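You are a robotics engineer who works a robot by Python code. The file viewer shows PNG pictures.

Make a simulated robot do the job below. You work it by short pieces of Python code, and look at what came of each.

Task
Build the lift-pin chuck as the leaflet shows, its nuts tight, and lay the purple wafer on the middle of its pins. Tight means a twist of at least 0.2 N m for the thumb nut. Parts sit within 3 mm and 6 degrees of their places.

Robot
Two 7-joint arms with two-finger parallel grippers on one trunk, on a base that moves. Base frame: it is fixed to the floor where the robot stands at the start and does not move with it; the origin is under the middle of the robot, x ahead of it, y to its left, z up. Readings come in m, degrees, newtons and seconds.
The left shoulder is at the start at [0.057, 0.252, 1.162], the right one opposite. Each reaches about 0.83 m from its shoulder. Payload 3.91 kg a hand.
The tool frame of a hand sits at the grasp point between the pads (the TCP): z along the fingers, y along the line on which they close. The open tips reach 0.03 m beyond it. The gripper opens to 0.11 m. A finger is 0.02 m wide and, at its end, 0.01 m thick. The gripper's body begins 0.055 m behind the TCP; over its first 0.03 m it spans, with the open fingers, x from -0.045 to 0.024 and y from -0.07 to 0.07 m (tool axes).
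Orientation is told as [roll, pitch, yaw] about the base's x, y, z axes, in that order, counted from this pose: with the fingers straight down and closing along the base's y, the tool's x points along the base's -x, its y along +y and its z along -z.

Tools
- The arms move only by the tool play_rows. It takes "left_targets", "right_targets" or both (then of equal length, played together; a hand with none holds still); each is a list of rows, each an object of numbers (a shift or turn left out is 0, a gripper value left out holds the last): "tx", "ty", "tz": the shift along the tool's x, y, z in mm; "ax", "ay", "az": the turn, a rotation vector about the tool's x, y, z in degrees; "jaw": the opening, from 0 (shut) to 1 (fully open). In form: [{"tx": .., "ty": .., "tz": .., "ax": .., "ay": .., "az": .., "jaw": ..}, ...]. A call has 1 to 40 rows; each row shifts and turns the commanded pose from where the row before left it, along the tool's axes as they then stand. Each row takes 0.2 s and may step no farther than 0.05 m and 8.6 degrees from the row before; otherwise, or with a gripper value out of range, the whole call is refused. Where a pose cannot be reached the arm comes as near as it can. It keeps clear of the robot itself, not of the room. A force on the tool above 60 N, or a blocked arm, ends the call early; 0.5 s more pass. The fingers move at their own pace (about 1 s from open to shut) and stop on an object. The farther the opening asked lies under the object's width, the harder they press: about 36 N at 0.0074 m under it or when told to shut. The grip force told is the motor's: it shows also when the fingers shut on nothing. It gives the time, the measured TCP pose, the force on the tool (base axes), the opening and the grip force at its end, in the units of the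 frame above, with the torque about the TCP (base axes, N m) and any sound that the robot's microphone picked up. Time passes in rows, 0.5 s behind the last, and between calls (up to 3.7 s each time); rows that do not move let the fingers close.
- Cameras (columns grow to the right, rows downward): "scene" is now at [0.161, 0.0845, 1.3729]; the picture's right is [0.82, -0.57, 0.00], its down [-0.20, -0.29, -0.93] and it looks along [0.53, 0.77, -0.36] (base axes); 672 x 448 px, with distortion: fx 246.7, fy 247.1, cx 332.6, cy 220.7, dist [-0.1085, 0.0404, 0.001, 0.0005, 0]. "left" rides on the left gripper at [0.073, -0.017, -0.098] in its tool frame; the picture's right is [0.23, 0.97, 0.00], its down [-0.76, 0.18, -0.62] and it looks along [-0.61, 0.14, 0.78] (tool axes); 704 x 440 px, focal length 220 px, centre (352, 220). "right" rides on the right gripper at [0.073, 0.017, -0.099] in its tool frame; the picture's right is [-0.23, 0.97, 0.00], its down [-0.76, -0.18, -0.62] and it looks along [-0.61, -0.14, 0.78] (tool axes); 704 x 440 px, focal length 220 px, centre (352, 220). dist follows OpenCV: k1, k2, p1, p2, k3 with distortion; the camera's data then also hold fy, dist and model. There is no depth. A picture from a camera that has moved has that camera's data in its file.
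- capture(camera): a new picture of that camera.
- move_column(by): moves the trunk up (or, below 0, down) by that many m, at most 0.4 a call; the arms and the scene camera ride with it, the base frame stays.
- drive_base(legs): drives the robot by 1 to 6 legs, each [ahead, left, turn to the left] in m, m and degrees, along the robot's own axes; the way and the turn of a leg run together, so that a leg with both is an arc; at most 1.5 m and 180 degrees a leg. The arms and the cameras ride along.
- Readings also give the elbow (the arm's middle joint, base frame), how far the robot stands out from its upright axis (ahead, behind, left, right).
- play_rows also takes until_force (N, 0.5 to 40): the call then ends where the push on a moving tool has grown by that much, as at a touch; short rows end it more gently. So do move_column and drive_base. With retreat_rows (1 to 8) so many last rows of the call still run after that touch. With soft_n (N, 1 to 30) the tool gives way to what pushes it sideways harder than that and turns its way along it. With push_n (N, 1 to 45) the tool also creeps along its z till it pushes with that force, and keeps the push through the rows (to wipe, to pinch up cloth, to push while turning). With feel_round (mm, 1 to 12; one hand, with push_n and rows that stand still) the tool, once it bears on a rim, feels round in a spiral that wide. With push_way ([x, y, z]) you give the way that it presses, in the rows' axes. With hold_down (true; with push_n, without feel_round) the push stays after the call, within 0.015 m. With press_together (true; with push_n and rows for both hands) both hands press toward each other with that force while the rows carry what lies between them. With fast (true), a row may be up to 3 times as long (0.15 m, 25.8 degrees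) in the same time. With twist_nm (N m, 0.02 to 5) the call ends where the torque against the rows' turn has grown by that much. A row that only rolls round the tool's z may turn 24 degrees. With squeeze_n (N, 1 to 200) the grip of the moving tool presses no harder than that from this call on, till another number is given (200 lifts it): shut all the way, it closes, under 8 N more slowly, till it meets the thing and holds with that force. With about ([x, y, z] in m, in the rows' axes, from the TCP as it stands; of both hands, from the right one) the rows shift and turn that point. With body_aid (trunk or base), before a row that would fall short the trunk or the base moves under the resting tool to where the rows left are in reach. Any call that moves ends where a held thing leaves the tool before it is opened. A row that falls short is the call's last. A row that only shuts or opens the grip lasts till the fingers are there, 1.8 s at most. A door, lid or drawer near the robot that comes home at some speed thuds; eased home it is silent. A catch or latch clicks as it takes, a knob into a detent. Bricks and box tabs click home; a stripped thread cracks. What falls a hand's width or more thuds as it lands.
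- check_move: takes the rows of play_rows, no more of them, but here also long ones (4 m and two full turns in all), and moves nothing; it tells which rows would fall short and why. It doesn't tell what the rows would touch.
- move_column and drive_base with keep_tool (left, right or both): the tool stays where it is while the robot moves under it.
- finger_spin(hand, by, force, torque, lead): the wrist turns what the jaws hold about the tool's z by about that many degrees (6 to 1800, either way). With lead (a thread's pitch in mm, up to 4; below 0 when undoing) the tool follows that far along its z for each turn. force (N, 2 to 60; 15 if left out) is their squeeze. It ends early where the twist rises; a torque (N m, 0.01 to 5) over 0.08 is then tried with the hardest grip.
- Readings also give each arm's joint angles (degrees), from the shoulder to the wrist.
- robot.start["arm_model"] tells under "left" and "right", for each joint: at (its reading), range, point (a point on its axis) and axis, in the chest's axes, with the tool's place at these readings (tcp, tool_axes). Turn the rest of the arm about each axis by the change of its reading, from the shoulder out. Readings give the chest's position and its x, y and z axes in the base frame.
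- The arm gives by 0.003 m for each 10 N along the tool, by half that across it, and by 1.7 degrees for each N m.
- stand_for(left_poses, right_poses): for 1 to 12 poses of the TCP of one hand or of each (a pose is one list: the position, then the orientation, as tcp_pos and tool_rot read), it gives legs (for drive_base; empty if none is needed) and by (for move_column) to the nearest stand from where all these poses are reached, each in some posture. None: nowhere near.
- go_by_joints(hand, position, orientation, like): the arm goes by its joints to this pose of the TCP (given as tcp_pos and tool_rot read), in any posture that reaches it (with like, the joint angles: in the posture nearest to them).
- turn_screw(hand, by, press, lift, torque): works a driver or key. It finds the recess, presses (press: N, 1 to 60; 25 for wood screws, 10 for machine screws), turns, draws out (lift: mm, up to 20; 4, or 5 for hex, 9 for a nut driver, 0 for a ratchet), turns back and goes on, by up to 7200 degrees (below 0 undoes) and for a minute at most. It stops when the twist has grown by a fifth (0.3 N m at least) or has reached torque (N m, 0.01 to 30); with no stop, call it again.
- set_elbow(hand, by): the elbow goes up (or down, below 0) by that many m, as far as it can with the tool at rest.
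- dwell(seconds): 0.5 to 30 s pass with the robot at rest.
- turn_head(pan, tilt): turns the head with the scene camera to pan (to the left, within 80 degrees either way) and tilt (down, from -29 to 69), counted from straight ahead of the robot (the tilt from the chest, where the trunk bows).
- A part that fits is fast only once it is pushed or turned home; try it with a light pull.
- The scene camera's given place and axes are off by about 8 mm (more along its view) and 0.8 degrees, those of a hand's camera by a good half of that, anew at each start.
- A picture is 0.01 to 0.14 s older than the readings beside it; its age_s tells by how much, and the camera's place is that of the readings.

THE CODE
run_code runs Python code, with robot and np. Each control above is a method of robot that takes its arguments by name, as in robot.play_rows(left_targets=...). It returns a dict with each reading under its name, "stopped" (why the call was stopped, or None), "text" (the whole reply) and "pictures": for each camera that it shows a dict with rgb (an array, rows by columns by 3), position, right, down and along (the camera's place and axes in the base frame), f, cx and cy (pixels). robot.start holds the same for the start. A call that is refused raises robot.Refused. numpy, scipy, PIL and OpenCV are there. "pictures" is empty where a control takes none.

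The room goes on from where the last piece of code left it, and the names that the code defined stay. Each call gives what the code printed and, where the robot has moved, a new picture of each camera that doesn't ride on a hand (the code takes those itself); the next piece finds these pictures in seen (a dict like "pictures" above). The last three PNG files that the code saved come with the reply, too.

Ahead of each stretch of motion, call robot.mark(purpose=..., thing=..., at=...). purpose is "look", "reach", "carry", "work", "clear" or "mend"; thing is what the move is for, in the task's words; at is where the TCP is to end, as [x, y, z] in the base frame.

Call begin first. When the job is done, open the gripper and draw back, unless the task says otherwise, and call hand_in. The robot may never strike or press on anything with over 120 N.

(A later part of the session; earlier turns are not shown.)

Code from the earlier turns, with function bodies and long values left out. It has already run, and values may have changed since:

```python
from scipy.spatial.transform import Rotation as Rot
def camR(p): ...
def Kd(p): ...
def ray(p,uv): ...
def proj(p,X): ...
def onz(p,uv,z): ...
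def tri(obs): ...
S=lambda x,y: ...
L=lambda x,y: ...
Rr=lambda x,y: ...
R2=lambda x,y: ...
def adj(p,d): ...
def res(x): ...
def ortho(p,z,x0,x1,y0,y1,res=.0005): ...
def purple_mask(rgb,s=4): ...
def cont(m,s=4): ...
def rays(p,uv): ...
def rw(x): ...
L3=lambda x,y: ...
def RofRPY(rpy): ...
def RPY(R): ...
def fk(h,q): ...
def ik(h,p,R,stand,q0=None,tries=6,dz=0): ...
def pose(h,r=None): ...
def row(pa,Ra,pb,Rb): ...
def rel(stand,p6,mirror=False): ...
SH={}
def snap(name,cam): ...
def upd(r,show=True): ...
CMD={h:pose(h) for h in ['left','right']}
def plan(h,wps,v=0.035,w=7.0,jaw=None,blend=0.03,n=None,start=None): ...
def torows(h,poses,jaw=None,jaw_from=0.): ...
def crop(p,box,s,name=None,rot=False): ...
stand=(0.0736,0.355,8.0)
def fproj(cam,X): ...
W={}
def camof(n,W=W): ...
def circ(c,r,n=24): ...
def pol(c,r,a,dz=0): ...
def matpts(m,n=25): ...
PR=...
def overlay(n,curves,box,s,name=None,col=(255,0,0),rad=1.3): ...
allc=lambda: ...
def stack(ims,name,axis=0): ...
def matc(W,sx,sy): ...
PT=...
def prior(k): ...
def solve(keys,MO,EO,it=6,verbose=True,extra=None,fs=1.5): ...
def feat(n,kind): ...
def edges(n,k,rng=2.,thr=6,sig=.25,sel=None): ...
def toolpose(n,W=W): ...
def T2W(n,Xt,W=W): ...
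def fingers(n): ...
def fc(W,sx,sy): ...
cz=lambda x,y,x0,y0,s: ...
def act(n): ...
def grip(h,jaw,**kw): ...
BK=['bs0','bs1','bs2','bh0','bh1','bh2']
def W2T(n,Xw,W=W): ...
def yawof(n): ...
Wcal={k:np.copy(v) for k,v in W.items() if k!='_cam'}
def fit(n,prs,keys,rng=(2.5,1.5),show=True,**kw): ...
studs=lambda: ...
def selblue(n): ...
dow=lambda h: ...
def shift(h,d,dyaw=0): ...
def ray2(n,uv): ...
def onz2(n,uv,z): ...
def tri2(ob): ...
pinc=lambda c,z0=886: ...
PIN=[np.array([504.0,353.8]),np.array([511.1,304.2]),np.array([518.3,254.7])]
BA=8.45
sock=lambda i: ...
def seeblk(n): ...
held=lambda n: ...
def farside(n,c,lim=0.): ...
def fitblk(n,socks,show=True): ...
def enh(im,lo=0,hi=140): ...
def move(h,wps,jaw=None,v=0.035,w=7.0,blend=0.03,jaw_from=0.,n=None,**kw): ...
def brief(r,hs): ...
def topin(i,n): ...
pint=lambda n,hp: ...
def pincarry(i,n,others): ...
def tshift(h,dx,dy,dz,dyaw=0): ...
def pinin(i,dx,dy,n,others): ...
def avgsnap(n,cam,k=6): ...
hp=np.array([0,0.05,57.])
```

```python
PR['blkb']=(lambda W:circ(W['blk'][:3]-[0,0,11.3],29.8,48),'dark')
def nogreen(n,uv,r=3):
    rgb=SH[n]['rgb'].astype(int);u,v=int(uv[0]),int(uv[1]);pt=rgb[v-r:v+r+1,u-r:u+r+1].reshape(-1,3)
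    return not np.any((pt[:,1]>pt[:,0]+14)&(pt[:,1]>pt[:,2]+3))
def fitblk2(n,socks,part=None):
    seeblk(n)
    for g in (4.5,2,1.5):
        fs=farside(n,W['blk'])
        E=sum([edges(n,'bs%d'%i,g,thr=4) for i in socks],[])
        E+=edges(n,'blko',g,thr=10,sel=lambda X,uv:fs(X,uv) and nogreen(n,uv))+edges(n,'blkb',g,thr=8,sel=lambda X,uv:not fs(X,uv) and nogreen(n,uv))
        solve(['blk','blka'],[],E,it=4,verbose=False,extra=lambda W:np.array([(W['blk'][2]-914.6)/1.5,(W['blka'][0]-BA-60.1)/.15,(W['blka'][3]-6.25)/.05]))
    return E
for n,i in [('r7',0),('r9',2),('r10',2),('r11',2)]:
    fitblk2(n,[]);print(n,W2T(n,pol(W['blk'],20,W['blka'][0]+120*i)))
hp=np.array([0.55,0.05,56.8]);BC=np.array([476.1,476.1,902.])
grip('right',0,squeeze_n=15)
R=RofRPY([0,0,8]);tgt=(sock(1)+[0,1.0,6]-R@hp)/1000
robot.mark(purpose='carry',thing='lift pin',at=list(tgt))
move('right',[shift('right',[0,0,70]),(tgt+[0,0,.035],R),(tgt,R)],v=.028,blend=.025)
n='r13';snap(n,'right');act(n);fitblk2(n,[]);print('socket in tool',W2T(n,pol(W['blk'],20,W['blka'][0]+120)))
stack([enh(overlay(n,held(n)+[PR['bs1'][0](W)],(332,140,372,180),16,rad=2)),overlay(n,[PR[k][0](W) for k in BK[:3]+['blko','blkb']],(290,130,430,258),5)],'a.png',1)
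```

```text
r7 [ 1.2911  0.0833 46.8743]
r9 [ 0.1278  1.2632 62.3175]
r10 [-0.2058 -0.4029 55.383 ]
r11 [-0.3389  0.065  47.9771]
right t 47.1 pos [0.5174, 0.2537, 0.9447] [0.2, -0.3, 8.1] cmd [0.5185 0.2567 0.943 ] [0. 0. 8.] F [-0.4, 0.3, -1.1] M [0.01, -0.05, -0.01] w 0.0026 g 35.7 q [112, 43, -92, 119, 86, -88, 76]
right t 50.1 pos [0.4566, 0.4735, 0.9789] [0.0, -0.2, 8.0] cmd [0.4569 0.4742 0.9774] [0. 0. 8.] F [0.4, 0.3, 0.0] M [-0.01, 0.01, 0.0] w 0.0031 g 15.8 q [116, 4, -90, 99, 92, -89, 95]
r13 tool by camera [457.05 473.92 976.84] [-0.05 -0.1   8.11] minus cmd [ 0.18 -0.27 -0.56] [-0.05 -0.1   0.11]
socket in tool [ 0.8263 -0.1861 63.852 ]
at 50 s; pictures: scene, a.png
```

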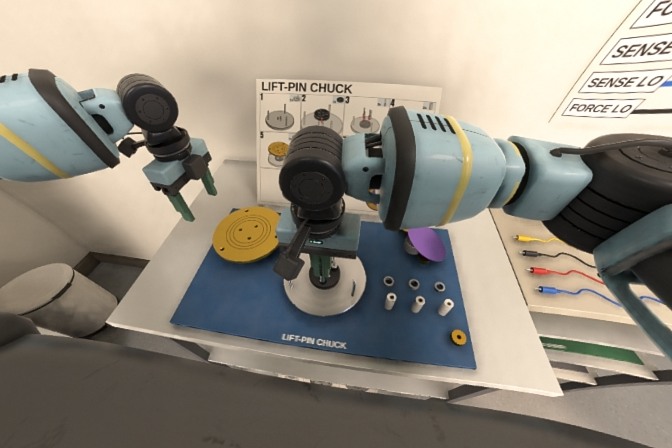

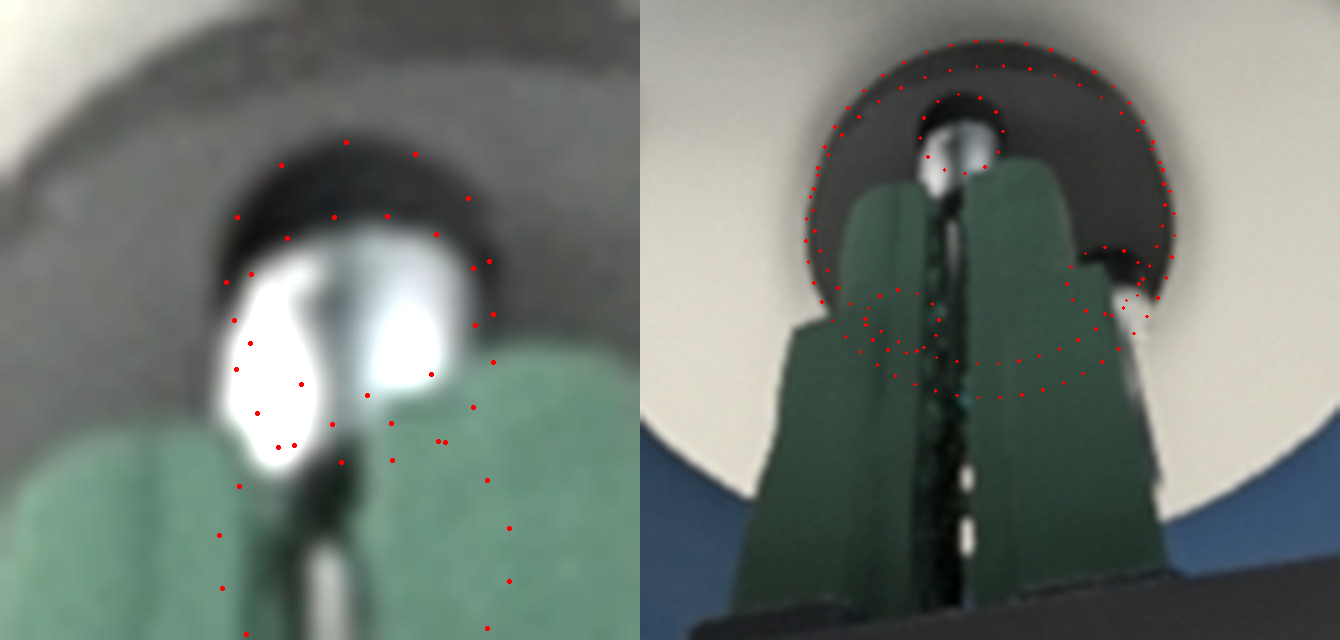

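```python
robot.mark(purpose='carry',thing='lift pin',at=list(tshift('right',.15,-.2,16)[0]))
move('right',[tshift('right',.15,-.2,2),tshift('right',.15,-.2,20)],v=.005,blend=.001,until_force=5)
n='r14';snap(n,'right');act(n);fitblk2(n,[]);print('socket in tool',W2T(n,pol(W['blk'],20,W['blka'][0]+120)))
```

```text
right t 51.8 pos [0.4559, 0.4718, 0.9625] [0.0, -0.2, 8.0] cmd [0.4567 0.474  0.9625] [0. 0. 8.] F [0.0, -0.8, -0.3] M [-0.05, 0.01, 0.02] w 0.0033 g 15.8 q [115, 4, -92, 99, 90, -88, 95]
!! ["stopped in row 6 (right hand): the force on the tool changed by as much as was asked; the commanded pose now lies on the row's line, as far along as the tool got"]
r14 tool by camera [455.75 471.8  961.51] [ 0.06 -0.18  8.03] minus cmd [-1.   -2.16 -0.99] [ 0.06 -0.18  0.03]
socket in tool [-0.0615  0.1578 48.1985]
at 52 s; pictures: scene
```

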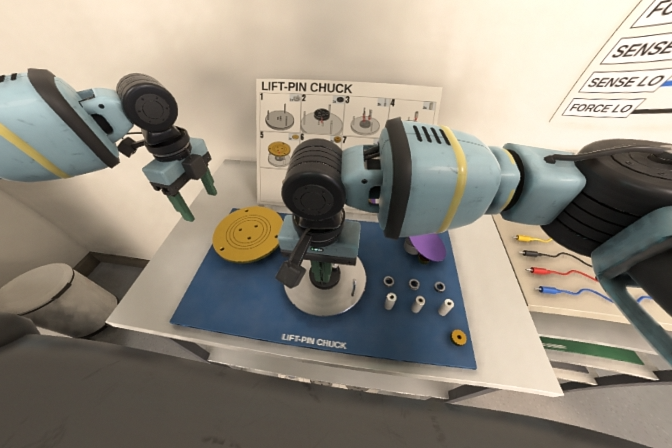

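```python
SP=[Wcal['sp%d'%i] for i in(1,2,3)]
W['s']=np.array([0,0,922.3]);W['sr']=np.array([8.1,3.1])
PR['so']=(lambda W:circ(W['s'],W['sr'][0],24),'bright');PR['si']=(lambda W:circ(W['s'],W['sr'][1],16),'dark')
def tosp(i,n,thing,j0):
    t=np.r_[SP[i]+[0,1.6],930]/1000
    robot.mark(purpose='clear',thing=thing,at=[*CMD['right'][0][:2],1.02])
    grip('right',j0)
    robot.mark(purpose='reach',thing='white spacer',at=list(t))
    p=CMD['right'][0]
    move('right',[([p[0],p[1],1.025],None),([t[0],t[1],1.01],[0,0,8]),(t+[0,0,.03],None),(t,None)],v=.028,blend=.02,jaw=.28,jaw_from=.25)
    snap(n,'right');act(n)
    W['s']=T2W(n,[0,0,7.9])
    for g in(4,2,1.5):
        E=edges(n,'si',g)+edges(n,'so',g,sel=farside(n,W['s']));solve(['s','sr'],[],E,it=4,verbose=g<2,extra=lambda W:np.array([(W2T(n,W['s'])[2]-7.9)/.3]))
    print('in hand',W2T(n,W['s']))
tosp(0,'r15','lift pin',.13)
overlay('r15',[PR[k][0](W) for k in['so','si']]+[circ(W['s']-[0,0,36],8,24)],(300,130,410,240),7,'a.png')
```

```text
right t 52.4 pos [0.456, 0.4718, 0.9625] [0.0, -0.2, 8.0] cmd [0.4567 0.474  0.9625] [0. 0. 8.] F [0.7, 0.0, 0.0] M [0.02, 0.01, -0.04] w 0.014 g 0.1 q [115, 4, -92, 99, 90, -88, 95]
right t 55.1 pos [0.4565, 0.3459, 0.9322] [0.0, -0.2, 8.0] cmd [0.4565 0.3482 0.93  ] [0. 0. 8.] F [-0.6, 0.7, 0.4] M [0.02, 0.01, -0.02] w 0.0312 g 0.0 q [111, 26, -94, 120, 84, -87, 94]
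r15 tool by camera [456.06 346.22 930.02] [-0.   -0.17  8.12] minus cmd [-0.47 -2.    0.02] [-0.   -0.17  0.12]
med|r| {'r15': (0.64, 25)}
s [456.31 347.37 922.12] +- [0.21 0.05 0.3 ]
sr [7.95 3.83] +- [0.11 0.12]
in hand [-0.3825  1.1043  7.9   ]
at 55 s; pictures: scene, a.png
```

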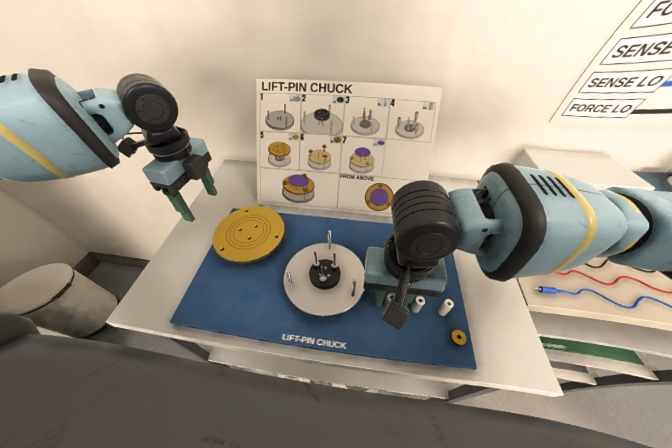

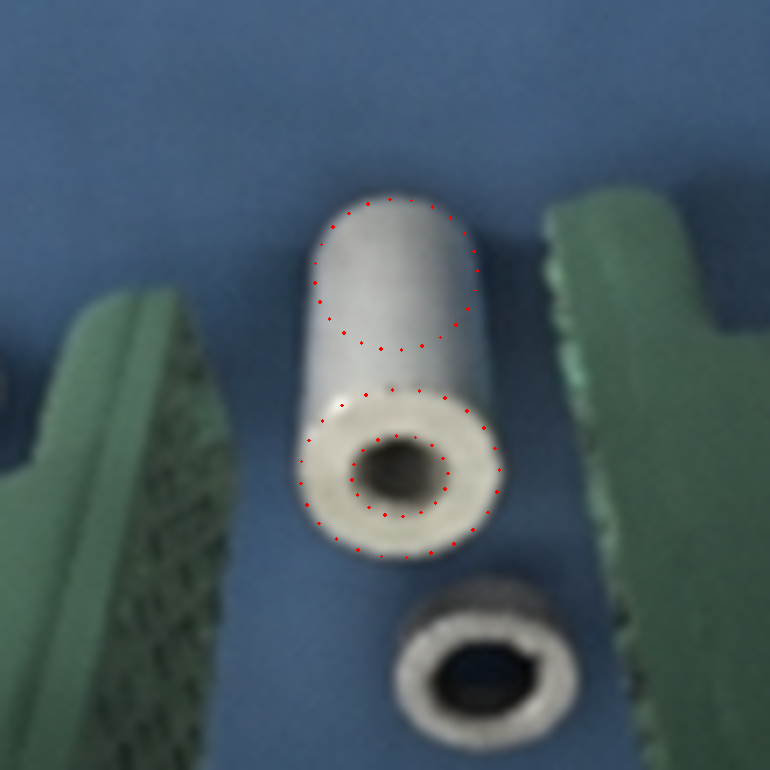

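```python
def fitheld(n):
    W['s']=T2W(n,[0,0,7.9])
    for g in(3,1.5):
        E=edges(n,'si',g)+edges(n,'so',g,sel=lambda X,uv:farside(n,W['s'])(X,uv) and nogreen(n,uv,2));solve(['s','sr'],[],E,it=4,verbose=False,extra=lambda W:np.array([(W2T(n,W['s'])[2]-7.9)/.05,(W['sr'][0]-7.97)/.1]))
    return W2T(n,W['s'])
def spcarry(i,n):
    grip('right',0,squeeze_n=15)
    t=(pol(BC,66,BA+120*i)+[0,1.0,0])/1000;t[2]=1.027
    robot.mark(purpose='carry',thing='white spacer',at=list(t))
    move('right',[shift('right',[0,0,105]),(t,[0,0,8])],v=.028,blend=.04)
    snap(n,'right');act(n);hs=fitheld(n);print('held',hs)
    W['base'][:3]=BC;fit(n,['baseo'],['base'],rng=(4,2,1.5),sel=selblue(n))
    W['stud']=np.array([BA,66,56.5]);print('tip in tool by rim',W2T(n,PT['tip%d'%i](W)))
    stack([overlay(n,[circ(PT['tip%d'%i](W),2.4,12),T2W(n,circ(hs+[0,0,36],8,24)),PR['si'][0](W)],(332,130,372,210),10),overlay(n,studs()+[PR['base'][0](W)],(170,0,540,266),3)],'a.png',1)
    return hs
hs=spcarry(0,'r16')
```

```text
right t 56.2 pos [0.4565, 0.346, 0.9321] [0.0, -0.2, 8.0] cmd [0.4565 0.3482 0.93  ] [0. 0. 8.] F [-0.1, 0.6, 0.1] M [-0.01, 0.0, -0.03] w 0.015 g 12.7 q [111, 26, -94, 120, 84, -87, 94]
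right t 58.8 pos [0.5392, 0.4844, 1.0274] [-0.1, -0.2, 8.0] cmd [0.5414 0.4868 1.027 ] [0. 0. 8.] F [0.5, 0.3, -0.6] M [0.01, -0.02, 0.0] w 0.015 g 12.5 q [120, 2, -87, 80, 95, -94, 79]
r16 tool by camera [ 539.54  485.84 1025.88] [-0.02 -0.22  8.07] minus cmd [-1.84 -0.96 -1.12] [-0.02 -0.22  0.07]
held [0.1059 0.2006 7.8984]
med|r| {'r16': (0.64, 55)}
base [475.9  476.39 901.74  80.  ] +- [0.09 0.05 0.48 0.1 ]
tip in tool by rim [-1.4024  0.0351 67.6549]
at 59 s; pictures: scene, a.png
```

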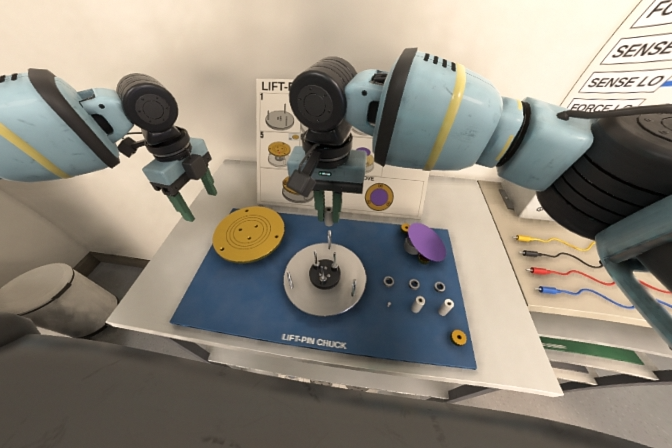

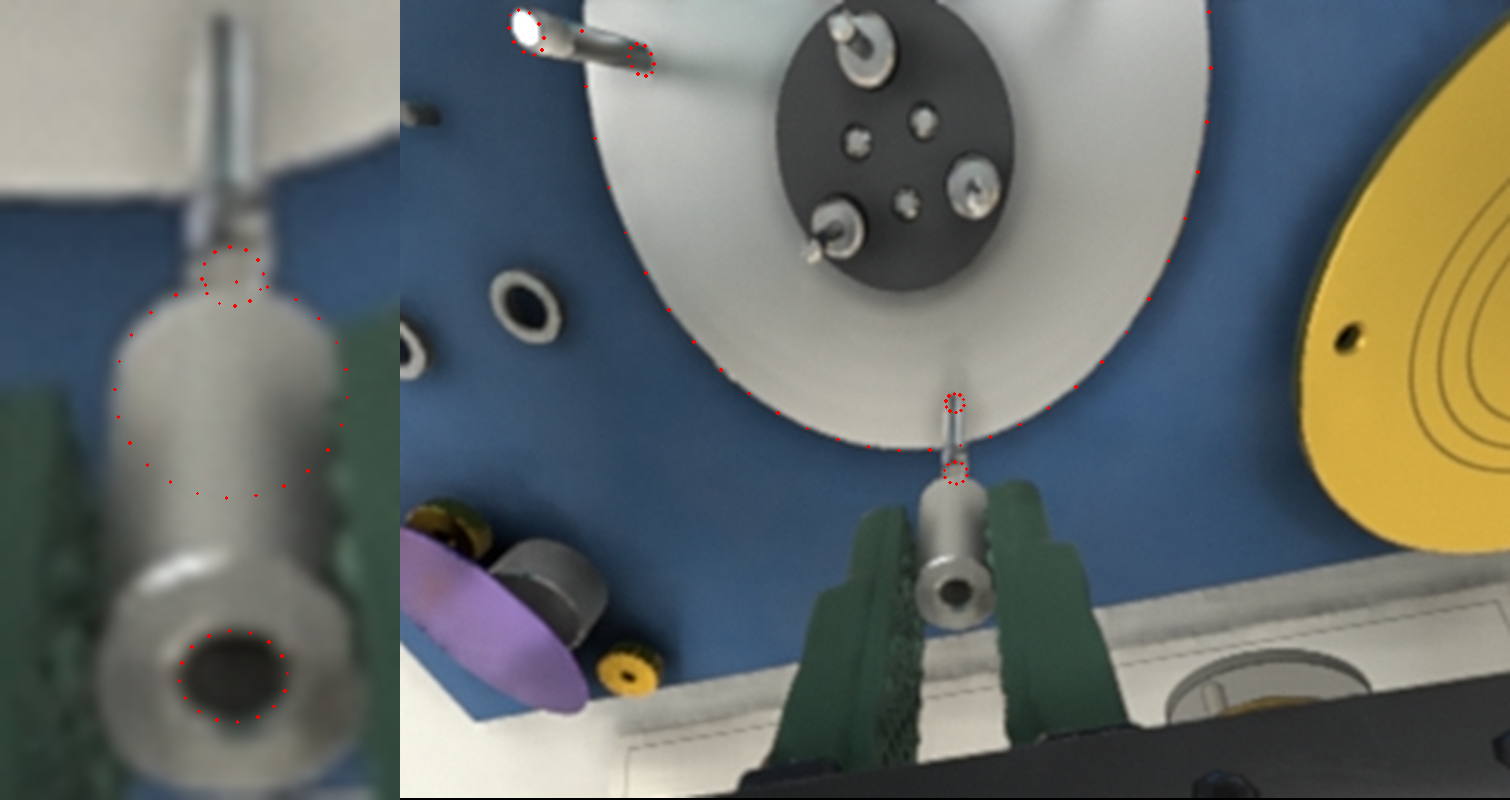

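```python
def spin_(dx,dy,n):
    robot.mark(purpose='carry',thing='white spacer',at=list(tshift('right',dx,dy,80)[0]))
    move('right',[tshift('right',dx,dy,12),tshift('right',dx,dy,85)],v=.008,blend=.004,until_force=5)
    snap(n,'right');act(n);W['base'][:3]=BC;fit(n,['baseo'],['base'],rng=(4,2,1.5),sel=selblue(n));print('base in tool',W2T(n,W['base'][:3]),'held',fitheld(n))
spin_(-1.3,-.25,'r17')
```

```text
right t 63.0 pos [0.5411, 0.4839, 0.948] [0.0, -0.2, 8.0] cmd [0.5427 0.4867 0.948 ] [0. 0. 8.] F [-0.1, 2.7, 0.2] M [0.06, 0.04, -0.01] w 0.015 g 13.3 q [113, 2, -92, 81, 89, -87, 79]
!! ["stopped in row 12 (right hand): the force on the tool changed by as much as was asked; the commanded pose now lies on the row's line, as far along as the tool got"]
r17 tool by camera [540.63 484.98 946.55] [-0.03 -0.26  8.11] minus cmd [-2.08 -1.75 -1.45] [-0.03 -0.26  0.11]
med|r| {'r17': (0.5, 45)}
base [475.98 475.73 901.49  80.  ] +- [0.09 0.04 0.25 0.1 ]
base in tool [65.5157 -0.0153 44.7576] held [-0.0565  0.4188  7.9004]
at 63 s; pictures: scene
```

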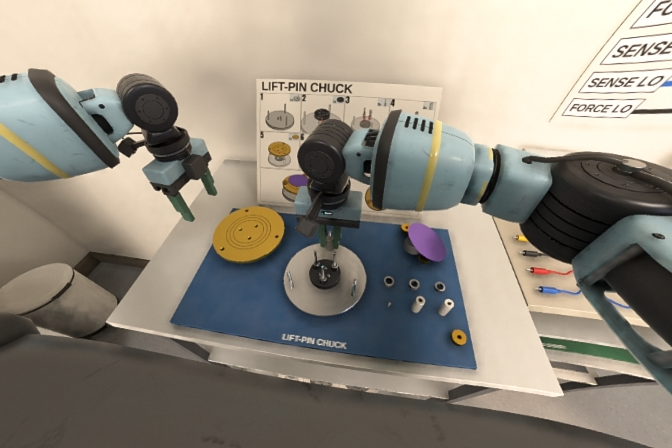

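```python
SP[1]=SP[1]+[0,.7];SP[2]=SP[2]+[0,.7]
tosp(1,'r18','white spacer',.24)
e=W2T('r18',W['s'])
if abs(e[0])<3 and abs(e[1])<2.5:
    hs=spcarry(1,'r19')
```

```text
right t 63.5 pos [0.542, 0.4825, 0.9478] [0.0, -0.2, 8.0] cmd [0.5427 0.4867 0.948 ] [0. 0. 8.] F [-0.8, 0.1, 0.2] M [0.01, -0.02, 0.01] w 0.0264 g 0.0 q [113, 2, -92, 81, 89, -87, 79]
right t 66.7 pos [0.4639, 0.298, 0.9279] [0.0, -0.3, 8.0] cmd [0.4637 0.2994 0.93  ] [0. 0. 8.] F [0.1, -0.5, 0.3] M [0.02, 0.03, -0.01] w 0.0309 g 0.0 q [110, 35, -94, 125, 84, -87, 90]
r18 tool by camera [463.23 298.27 928.28] [ 0.05 -0.23  8.  ] minus cmd [-0.43 -1.09 -1.72] [ 0.05 -0.23 -0.  ]
med|r| {'r18': (0.68, 28)}
s [464.17 297.88 920.38] +- [0.2  0.05 0.3 ]
sr [8.47 3.15] +- [0.13 0.11]
in hand [-0.8423 -0.5257  7.9   ]
right t 67.8 pos [0.4639, 0.2981, 0.928] [0.0, -0.3, 8.0] cmd [0.4637 0.2994 0.93  ] [0. 0. 8.] F [0.5, -1.1, -0.2] M [0.01, -0.04, -0.02] w 0.0153 g 12.7 q [110, 35, -94, 125, 84, -87, 90]
right t 71.0 pos [0.4339, 0.5279, 1.0279] [-0.1, -0.2, 7.9] cmd [0.4351 0.5288 1.027 ] [0. 0. 8.] F [-0.6, 0.4, 0.4] M [-0.01, 0.04, -0.02] w 0.0153 g 12.3 q [120, -6, -86, 90, 96, -93, 96]
r19 tool by camera [ 433.53  527.82 1025.2 ] [-0.09 -0.21  7.92] minus cmd [-1.53 -0.97 -1.8 ] [-0.09 -0.21 -0.08]
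held [-0.6172 -0.0866  7.9   ]
med|r| {'r19': (0.61, 66)}
base [475.07 476.58 903.09  80.  ] +- [0.24 0.17 0.63 0.1 ]
tip in tool by rim [-0.3101  0.484  65.6104]
at 71 s; pictures: scene, a.png
```

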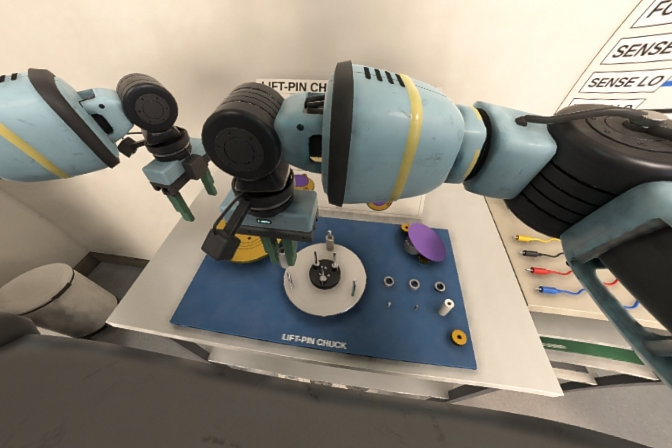

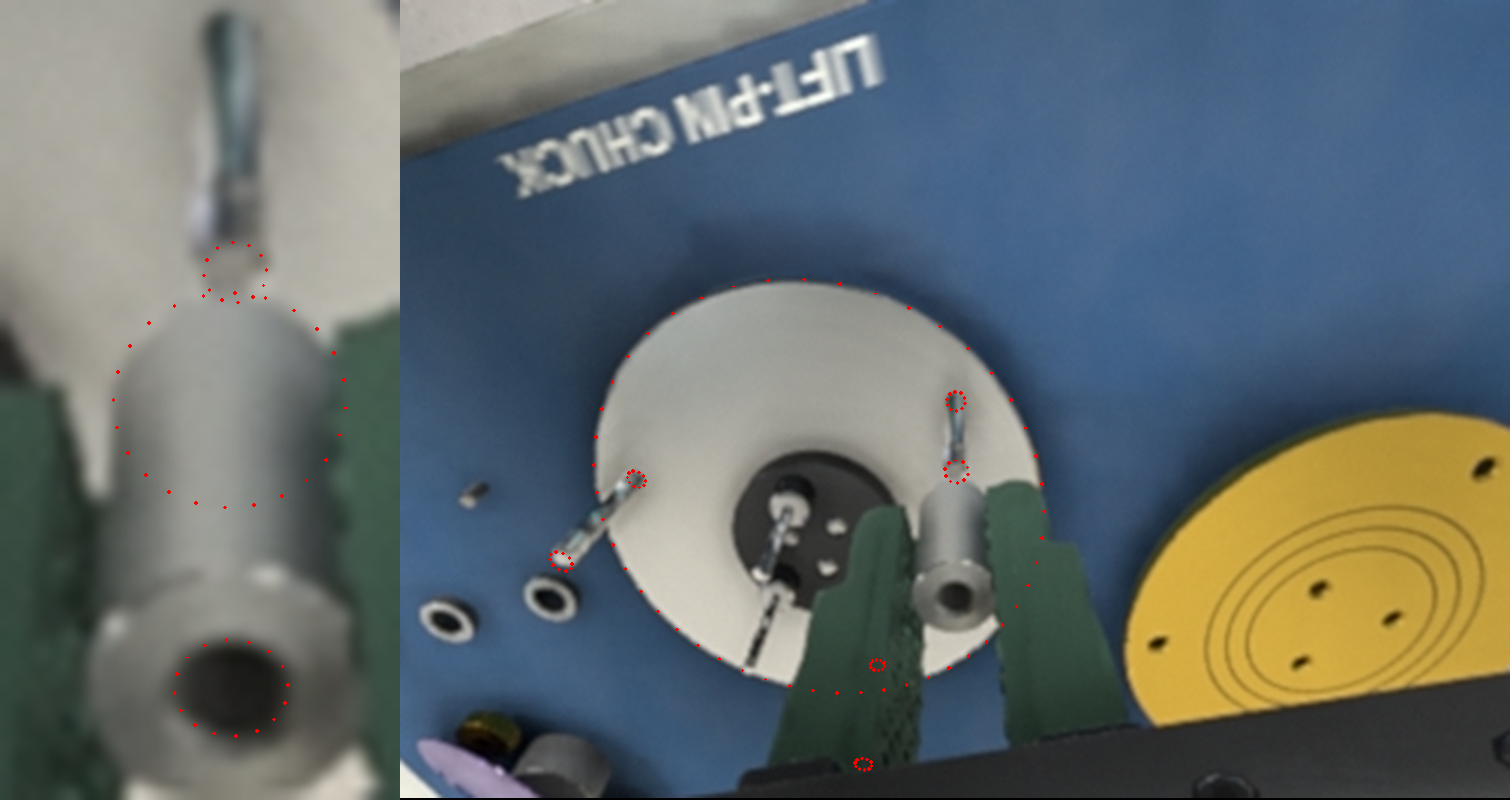

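```python
def locate(n,prs,show=True,rng=(4,2,1.5)):
    for k in ['mat','gold','golda','sp1','sp2','sp3','sp','nut1','nut']: W[k]=Wcal[k].copy()
    W['base']=np.array([476.5,475.9,901.7,80.]);W['v_'+n]=np.zeros(6)
    for g in rng:
        E=sum([edges(n,k,g,sel=selblue(n) if k=='baseo' else None) for k in prs],[]);solve(['v_'+n],[],E,it=4,verbose=show and g==rng[-1])
    if show: print([(e[1],len(e[2])) for e in E])
    return E
_prior=prior
def prior(k):
    if k.startswith('v_'): return np.array([1.2,1.2,1.2,.06,.06,.06])
    return _prior(k)
for n,prs in [('r15',['baseo','sph2','sph3','sp2','sp3','nut1']),('r18',['baseo','sph3','sp3','nut1','nut1h'])]:
    locate(n,prs);print(toolpose(n)[0])
    W['s']=T2W(n,[0,0,7.9]);W['sr']=np.array([8.1,3.3])
    for g in(4,2,1.5):
        E=edges(n,'si',g)+edges(n,'so',g,sel=farside(n,W['s']));solve(['s','sr'],[],E,it=4,verbose=g<2,extra=lambda W:np.array([(W['s'][2]-922.3)/.05]))
    print('in hand',W2T(n,W['s']))
overlay('r18',[PR[k][0](W) for k in['so','si','base','sp3','nut1','mat']]+[circ(W['s']-[0,0,36],8,24)],(150,60,704,280),3,'a.png')
```

```text
med|r| {'r15': (0.9, 89)}
v_r15 [-0.02 -0.11  1.13 -0.08  0.03 -0.04] +- [0.11 0.12 0.06 0.03 0.05 0.02]
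[('baseo', 35), ('sph2', 8), ('sph3', 8), ('sp2', 12), ('sp3', 11), ('nut1', 15)]
[455.9919 345.9329 931.1269]
med|r| {'r15': (0.64, 25)}
s [456.83 347.04 922.3 ] +- [0.08 0.05 0.05]
sr [8.02 3.87] +- [0.11 0.12]
in hand [-0.9699  0.9938  8.8279]
med|r| {'r18': (0.98, 72)}
v_r18 [ 0.13 -0.35  0.64 -0.07  0.03  0.  ] +- [0.11 0.15 0.09 0.04 0.05 0.03]
[('baseo', 32), ('sph3', 8), ('sp3', 11), ('nut1', 13), ('nut1h', 8)]
[463.3181 297.8044 928.8876]
med|r| {'r18': (0.69, 28)}
s [463.4  297.47 922.3 ] +- [0.07 0.05 0.05]
sr [8.37 3.11] +- [0.13 0.11]
in hand [-0.0122 -0.3396  6.5877]
at 71 s; pictures: a.png
```

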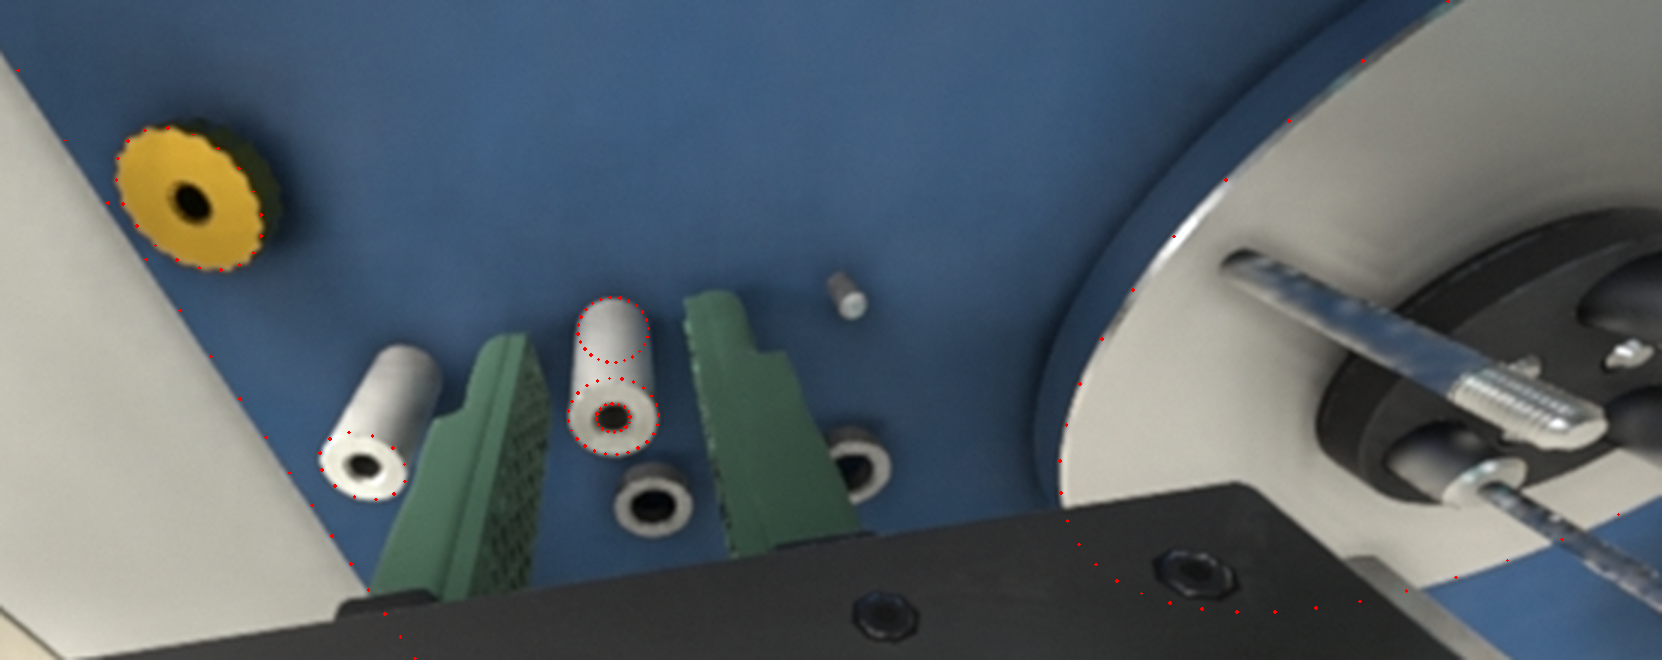

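```python
ZS=6.6
def fitheld(n):
    W['s']=T2W(n,[0,0,ZS])
    for g in(3,1.5):
        E=edges(n,'si',g)+edges(n,'so',g,sel=lambda X,uv:farside(n,W['s'])(X,uv) and nogreen(n,uv,2));solve(['s','sr'],[],E,it=4,verbose=False,extra=lambda W:np.array([(W2T(n,W['s'])[2]-ZS)/.05,(W['sr'][0]-7.97)/.1]))
    return W2T(n,W['s'])
spin_(-.7,0.05,'r20')
if W2T('r20',W['base'][:3])[2]<ZS+37.5:
    tosp(2,'r21','white spacer',.24)
    n='r21';locate(n,['baseo','nut1','nut1h']);print(toolpose(n)[0])
    for g in(3,2,1.5):
        E=edges(n,'si',g)+edges(n,'so',g,sel=farside(n,W['s']));solve(['s','sr'],[],E,it=4,verbose=g<2,extra=lambda W:np.array([(W['s'][2]-922.3)/.05]))
    print('in hand',W2T(n,W['s']))
```

```text
right t 75.2 pos [0.435, 0.5277, 0.9458] [0.0, -0.3, 8.0] cmd [0.4357 0.5289 0.9458] [0. 0. 8.] F [-0.4, -1.1, 0.0] M [0.02, -0.01, 0.0] w 0.0153 g 12.4 q [113, -6, -93, 91, 89, -87, 96]
!! ["stopped in row 12 (right hand): the force on the tool changed by as much as was asked; the commanded pose now lies on the row's line, as far along as the tool got"]
r20 tool by camera [435.42 527.36 943.95] [ 0.01 -0.27  7.97] minus cmd [-0.33 -1.57 -1.85] [ 0.01 -0.27 -0.03]
med|r| {'r20': (0.47, 46)}
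base [475.78 476.52 902.81  80.  ] +- [0.2  0.18 0.36 0.1 ]
base in tool [-32.7231 -55.9529  41.2884] held [0.2248 0.0267 6.6   ]
right t 75.8 pos [0.435, 0.5276, 0.9458] [0.0, -0.3, 8.0] cmd [0.4357 0.5289 0.9458] [0. 0. 8.] F [-0.2, 0.4, 0.3] M [0.0, 0.0, -0.02] w 0.0261 g 0.1 q [113, -6, -93, 91, 89, -87, 96]
right t 79.5 pos [0.4677, 0.2494, 0.9286] [0.0, -0.3, 8.0] cmd [0.4708 0.2499 0.93  ] [0. 0. 8.] F [-0.4, -0.6, -0.4] M [-0.03, -0.01, 0.01] w 0.0313 g 0.0 q [109, 45, -92, 128, 83, -88, 84]
r21 tool by camera [468.35 250.02 927.13] [ 0.1  -0.36  8.04] minus cmd [-2.47  0.16 -2.87] [ 0.1  -0.36  0.04]
med|r| {'r21': (1.21, 14)}
s [469.09 248.47 919.23] +- [0.21 0.08 0.3 ]
sr [7.89 5.28] +- [0.16 0.14]
in hand [-0.4639 -1.659   7.9   ]
med|r| {'r21': (0.81, 48)}
v_r21 [ 0.68 -0.73  1.5  -0.05  0.    0.05] +- [0.11 0.17 0.17 0.05 0.05 0.03]
[('baseo', 27), ('nut1', 14), ('nut1h', 7)]
[469.0307 249.2826 928.6361]
med|r| {'r21': (1.15, 13)}
s [468.78 247.84 922.3 ] +- [0.09 0.08 0.05]
sr [7.75 5.3 ] +- [0.15 0.14]
in hand [ 0.4866 -1.3971  6.3321]
at 80 s; pictures: scene
```

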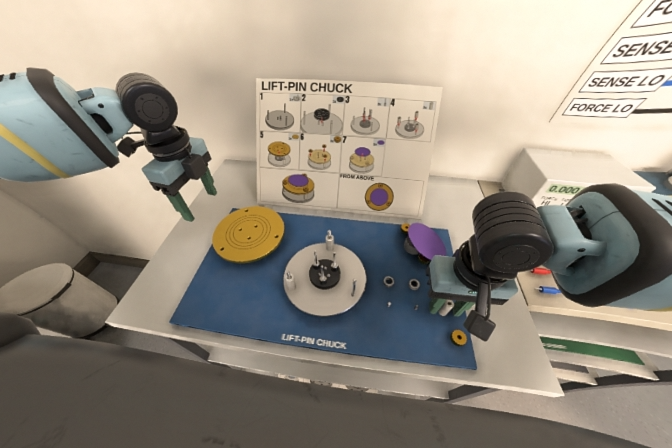

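```python
n='r21';W['s']=np.r_[Wcal['sp3'],922.3];W['sr']=np.array([8.1,3.2])
for g in(2,1.5):
    E=edges(n,'si',g)+edges(n,'so',g,sel=farside(n,W['s']));solve(['s','sr'],[],E,it=4,verbose=g<2,extra=lambda W:np.array([(W['s'][2]-922.3)/.05]))
print('in hand',W2T(n,W['s']))
overlay(n,[PR[k][0](W) for k in['so','si','nut1']]+[circ(W['s']-[0,0,36],8,24)],(250,70,450,240),4,'a.png')
```

```text
med|r| {'r21': (0.52, 29)}
s [471.34 247.91 922.3 ] +- [0.08 0.05 0.05]
sr [8.14 4.  ] +- [0.12 0.14]
in hand [-2.0577 -1.6887  6.3473]
at 80 s; pictures: a.png
```

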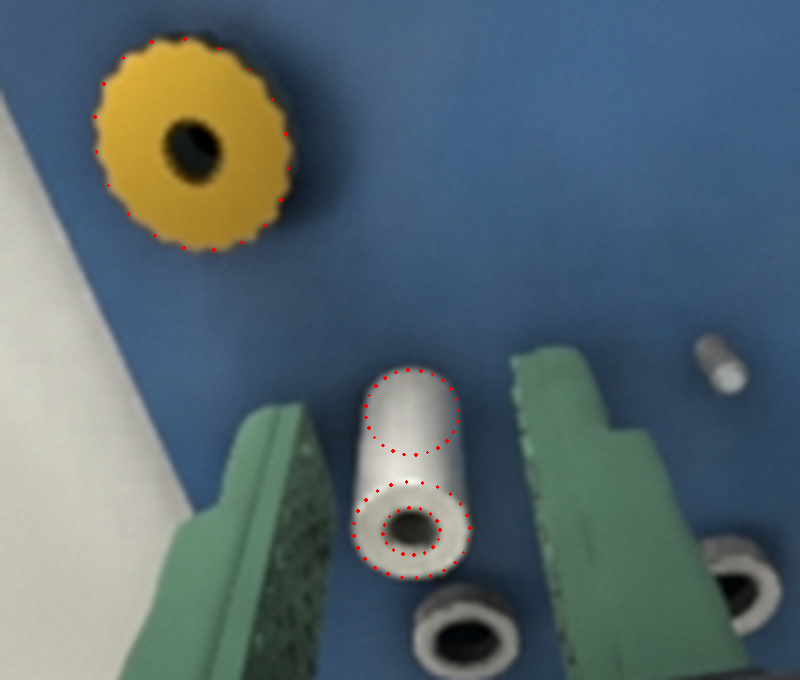

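```python
ZS=6.35
def gripshift(h,dx,dy,dz,j1,**kw):
    t=tshift(h,dx,dy,dz);rows=torows(h,[t],j1)+[dict(jaw=0.)]
    r=robot.play_rows(**{h+'_targets':rows},**kw);upd(r,False);CMD[h]=t;brief(r,[h])
gripshift('right',-1.8,-1.5,0,.23,squeeze_n=15)
i=2;n='r22'
t=(pol(BC,66,BA+120*i)+[.8,.6,0])/1000;t[2]=1.027
robot.mark(purpose='carry',thing='white spacer',at=list(t))
move('right',[shift('right',[0,0,105]),(t,[0,0,8])],v=.028,blend=.04)
snap(n,'right');act(n);hs=fitheld(n);print('held',hs)
W['base'][:3]=BC;fit(n,['baseo'],['base'],rng=(4,2,1.5),sel=selblue(n))
print('tip in tool by rim',W2T(n,PT['tip%d'%i](W)))
stack([overlay(n,[circ(PT['tip%d'%i](W),2.4,12),T2W(n,circ(hs+[0,0,36],8,24)),PR['si'][0](W)],(332,130,372,210),10),overlay(n,studs()+[PR['base'][0](W)],(250,50,540,266),3)],'a.png',1)
```

```text
right t 80.8 pos [0.4705, 0.2474, 0.9303] [0.1, -0.4, 7.9] cmd [0.4728 0.2486 0.93  ] [0. 0. 8.] F [0.2, -0.7, -0.5] M [0.03, -0.01, -0.02] w 0.0152 g 12.5 q [109, 45, -92, 128, 83, -88, 84]
right t 83.4 pos [0.4513, 0.4138, 1.0281] [0.0, -0.4, 7.9] cmd [0.4527 0.4153 1.027 ] [0. 0. 8.] F [-0.5, 0.0, 0.0] M [0.02, -0.01, 0.0] w 0.0152 g 12.7 q [119, 14, -85, 110, 96, -94, 96]
r22 tool by camera [ 452.58  413.9  1024.81] [ 0.02 -0.25  7.99] minus cmd [-0.08 -1.41 -2.19] [ 0.02 -0.25 -0.01]
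held [ 0.449  -0.0159  6.3499]
med|r| {'r22': (0.65, 63)}
base [476.32 476.29 901.25  80.  ] +- [0.19 0.18 0.61 0.1 ]
tip in tool by rim [ 0.6453  1.0347 67.0662]
at 83 s; pictures: scene, a.png
```

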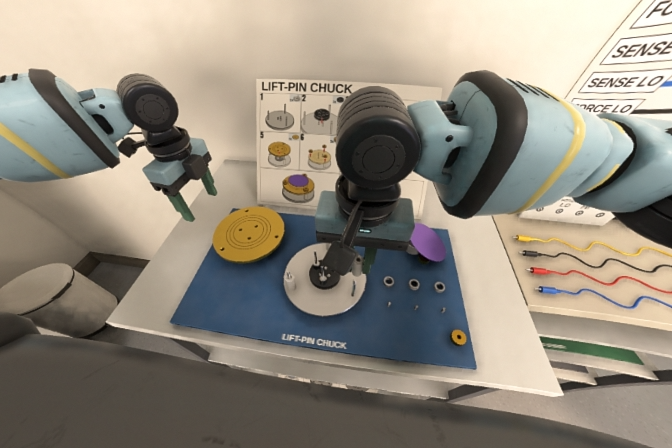

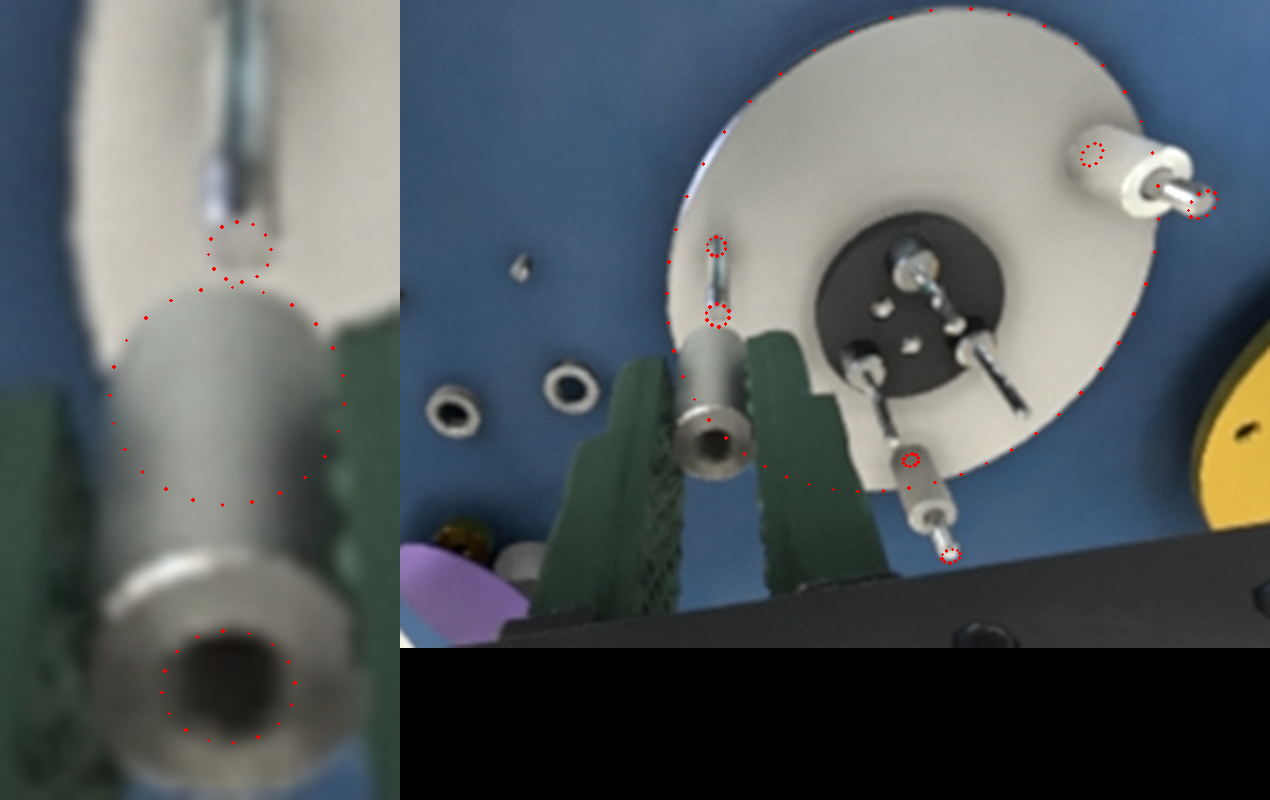

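```python
spin_(.25,1.0,'r23')
# plate geometry from the views passed on the way
for i in range(3): PR['gp%d'%i]=(lambda W,i=i:circ(pol(W['gold'],W['golda'][2],W['golda'][0]+60+120*i),W['golda'][4],8),'dark')
GP=['gold']+['gh%d'%i for i in range(3)]+['gp%d'%i for i in range(3)]
for n in ['r19','r16']: locate(n,['baseo','mat'],show=False)
W['v_l8']=np.zeros(6)
for _ in range(2):
    E=sum([edges(n,k,2) for n in ['l1','l3','l8','r19','r16','r1','s2'] for k in GP],[])
    solve(['gold','golda','v_l8'],[],E,verbose=_==1)
gc=lambda t:[PR[k][0](W) for k in GP]+[circ(W['gold'][:3]-[0,0,t],80,48)]
stack([overlay('l8',gc(6),(280,165,420,280),6),overlay('l6',gc(6),(440,170,600,285),6)],'a.png',1)
```

```text
right t 87.5 pos [0.4521, 0.4148, 0.9466] [0.1, -0.4, 7.9] cmd [0.4523 0.4163 0.9466] [0. 0. 8.] F [-0.7, 1.4, 0.1] M [0.03, 0.01, 0.01] w 0.0152 g 11.9 q [112, 14, -93, 111, 87, -88, 97]
!! ["stopped in row 12 (right hand): the force on the tool changed by as much as was asked; the commanded pose now lies on the row's line, as far along as the tool got"]
r23 tool by camera [452.42 414.04 944.54] [ 0.1  -0.29  8.06] minus cmd [ 0.15 -2.23 -2.06] [ 0.1  -0.29  0.06]
med|r| {'r23': (1.15, 36)}
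base [475.98 475.15 902.26  80.  ] +- [0.16 0.15 0.32 0.1 ]
base in tool [-31.6818  57.1354  42.5254] held [0.5303 0.2227 6.35  ]
med|r| {'l1': (0.47, 69), 'l3': (1.04, 59), 'l8': (0.75, 44), 'r1': (0.81, 48), 'r16': (0.58, 65), 'r19': (1.64, 64), 's2': (0.82, 85)}
gold [525.01 665.2  916.56  78.29] +- [0.05 0.05 0.07 0.09]
golda [-86.77  66.23  20.03   3.22   2.98] +- [0.05 0.06 0.05 0.08 0.06]
v_l8 [ 0.27  0.95 -1.53  0.03 -0.02 -0.02] +- [0.29 0.4  0.46 0.06 0.06 0.06]
at 88 s; pictures: scene, a.png
```

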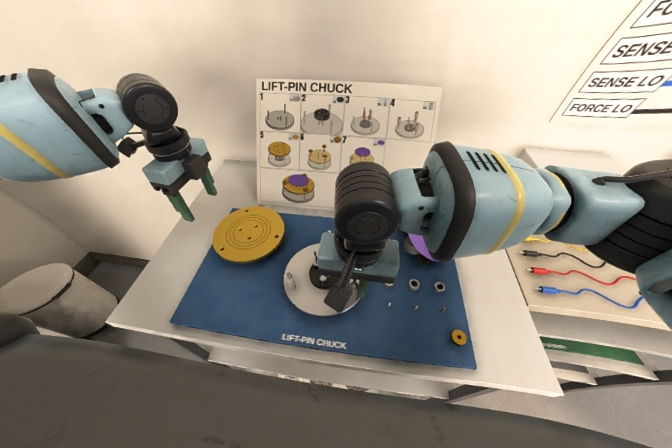

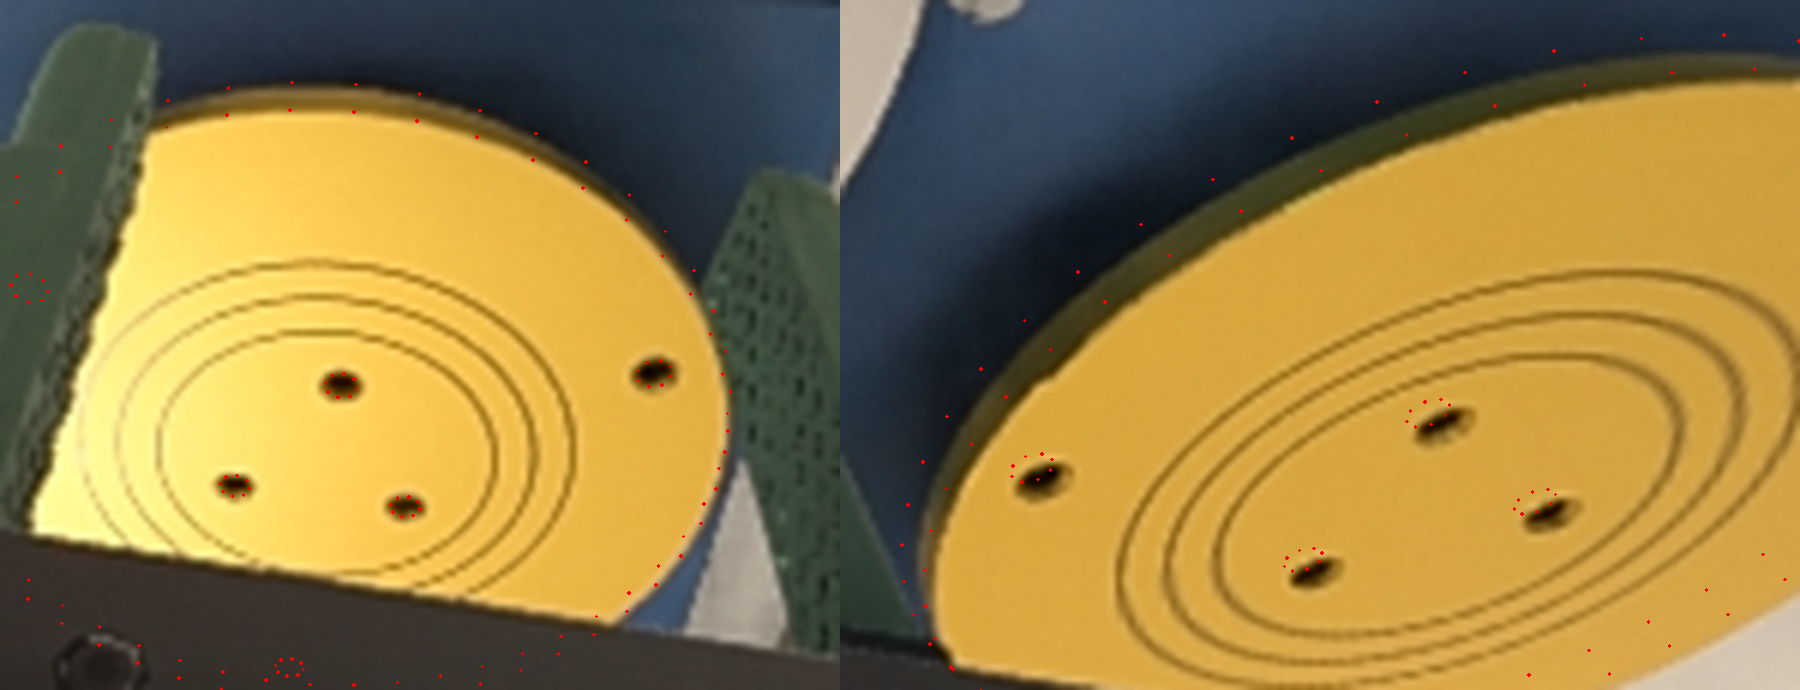

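```python
G=np.array([524.8,665.3,917.])
def hands(c,phi,d,z):
    e=np.array([np.cos(np.radians(phi)),np.sin(np.radians(phi)),0]);c=np.array([c[0],c[1],z])
    return ((c+d*e)/1000,RofRPY([0,0,phi-180])),((c-d*e)/1000,RofRPY([0,0,phi]))
dV=np.sqrt(78**2-35.5**2)+10;print(dV)
seq=[hands(G,90,dV+8,1020),hands(G,90,dV+6,933),hands(G,90,dV-2,933),hands(G,90,dV-2,1025),hands(BC,65.2,dV-2,1025),hands(BC,65.2,dV-2,958)]
Ls=[CMD['left']]+[s[0] for s in seq];Rs=[shift('right',[0,0,80])]+[s[1] for s in seq]
print(robot.check_move(left_targets=torows('left',Ls),right_targets=torows('right',Rs))['text'])
for s in seq:
    print([ (np.round(q),round(e,1)) for q,e,m in [ik(h,*s[i],stand,q0=[115,20,-92,100,90,-88,0]) for i,h in enumerate(['left','right'])]])
```

```text
79.45322166753678
right hand would fall short: row 4, 5 (row 4: the arm would meet the robot's body; short by 0.004 m and 0.0 degrees; another posture of the arm reaches the last pose; with body_aid the robot looks for a place from which the rows are in reach)
[(array([127.,  58., -98., 101.,  97., -91., -56.]), np.float64(0.0)), (array([123., -17., -94.,  57., 101., -89.,  -8.]), np.float64(0.0))]
[(array([113.,  58., -95., 101.,  88., -84., -55.]), np.float64(0.0)), (array([112., -17., -94.,  57.,  90., -86.,  -8.]), np.float64(0.0))]
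[(array([114.,  57., -96., 102.,  88., -84., -53.]), np.float64(0.0)), (array([111., -19., -94.,  54.,  89., -86.,  -9.]), np.float64(0.0))]
[(array([128.,  57., -99., 101.,  98., -91., -54.]), np.float64(0.0)), (array([124., -19., -93.,  53., 101., -90., -10.]), np.float64(0.0))]
[(array([129.,  34., -98., 109., 101., -86., -50.]), np.float64(0.0)), (array([129.,  15., -95., 112., 103., -83.,  39.]), np.float64(0.0))]
[(array([120.,  34., -99., 109.,  92., -83., -48.]), np.float64(0.0)), (array([121.,  14., -99., 113.,  94., -80.,  41.]), np.float64(0.0))]
at 88 s; pictures: scene
```

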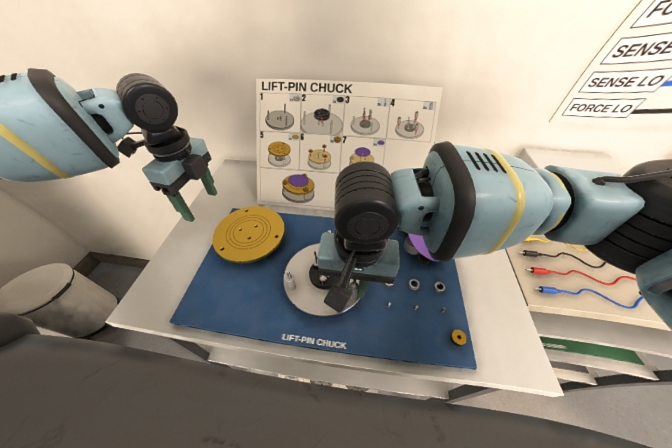

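```python
LEAN=8
def hands(c,phi,gap,zc):
    """zc: height of the plate's lower edge; gap: stand-off from touching"""
    e=np.array([np.cos(np.radians(phi)),np.sin(np.radians(phi)),0]);c=np.array([c[0],c[1],zc]);out=[]
    for s,yaw in[(1,phi-180),(-1,phi)]:
        R=RofRPY([0,0,yaw])@Rot.from_euler('y',-LEAN,degrees=True).as_matrix()
        out.append(((c+s*e*(dV-10+gap)-R@np.array([-10,0,20]))/1000,R))
    return out
seq=[hands(G,90,10,1000),hands(G,90,6,911),hands(G,90,-10,911),hands(G,90,-10,1000),hands(BC,65.2,-2,1000),hands(BC,65.2,-2,938)]
Ls=[CMD['left']]+[s[0] for s in seq];Rs=[shift('right',[0,0,80])]+[s[1] for s in seq]
print(robot.check_move(left_targets=torows('left',Ls),right_targets=torows('right',Rs))['text'])
print([(a,RPY(b)) for a,b in seq[1]])
```

```text
every row is in reach
[(array([0.5248, 0.7534, 0.9294]), array([  0.,  -8., -90.])), (array([0.5248, 0.5772, 0.9294]), array([ 0., -8., 90.]))]
at 88 s; pictures: scene
```

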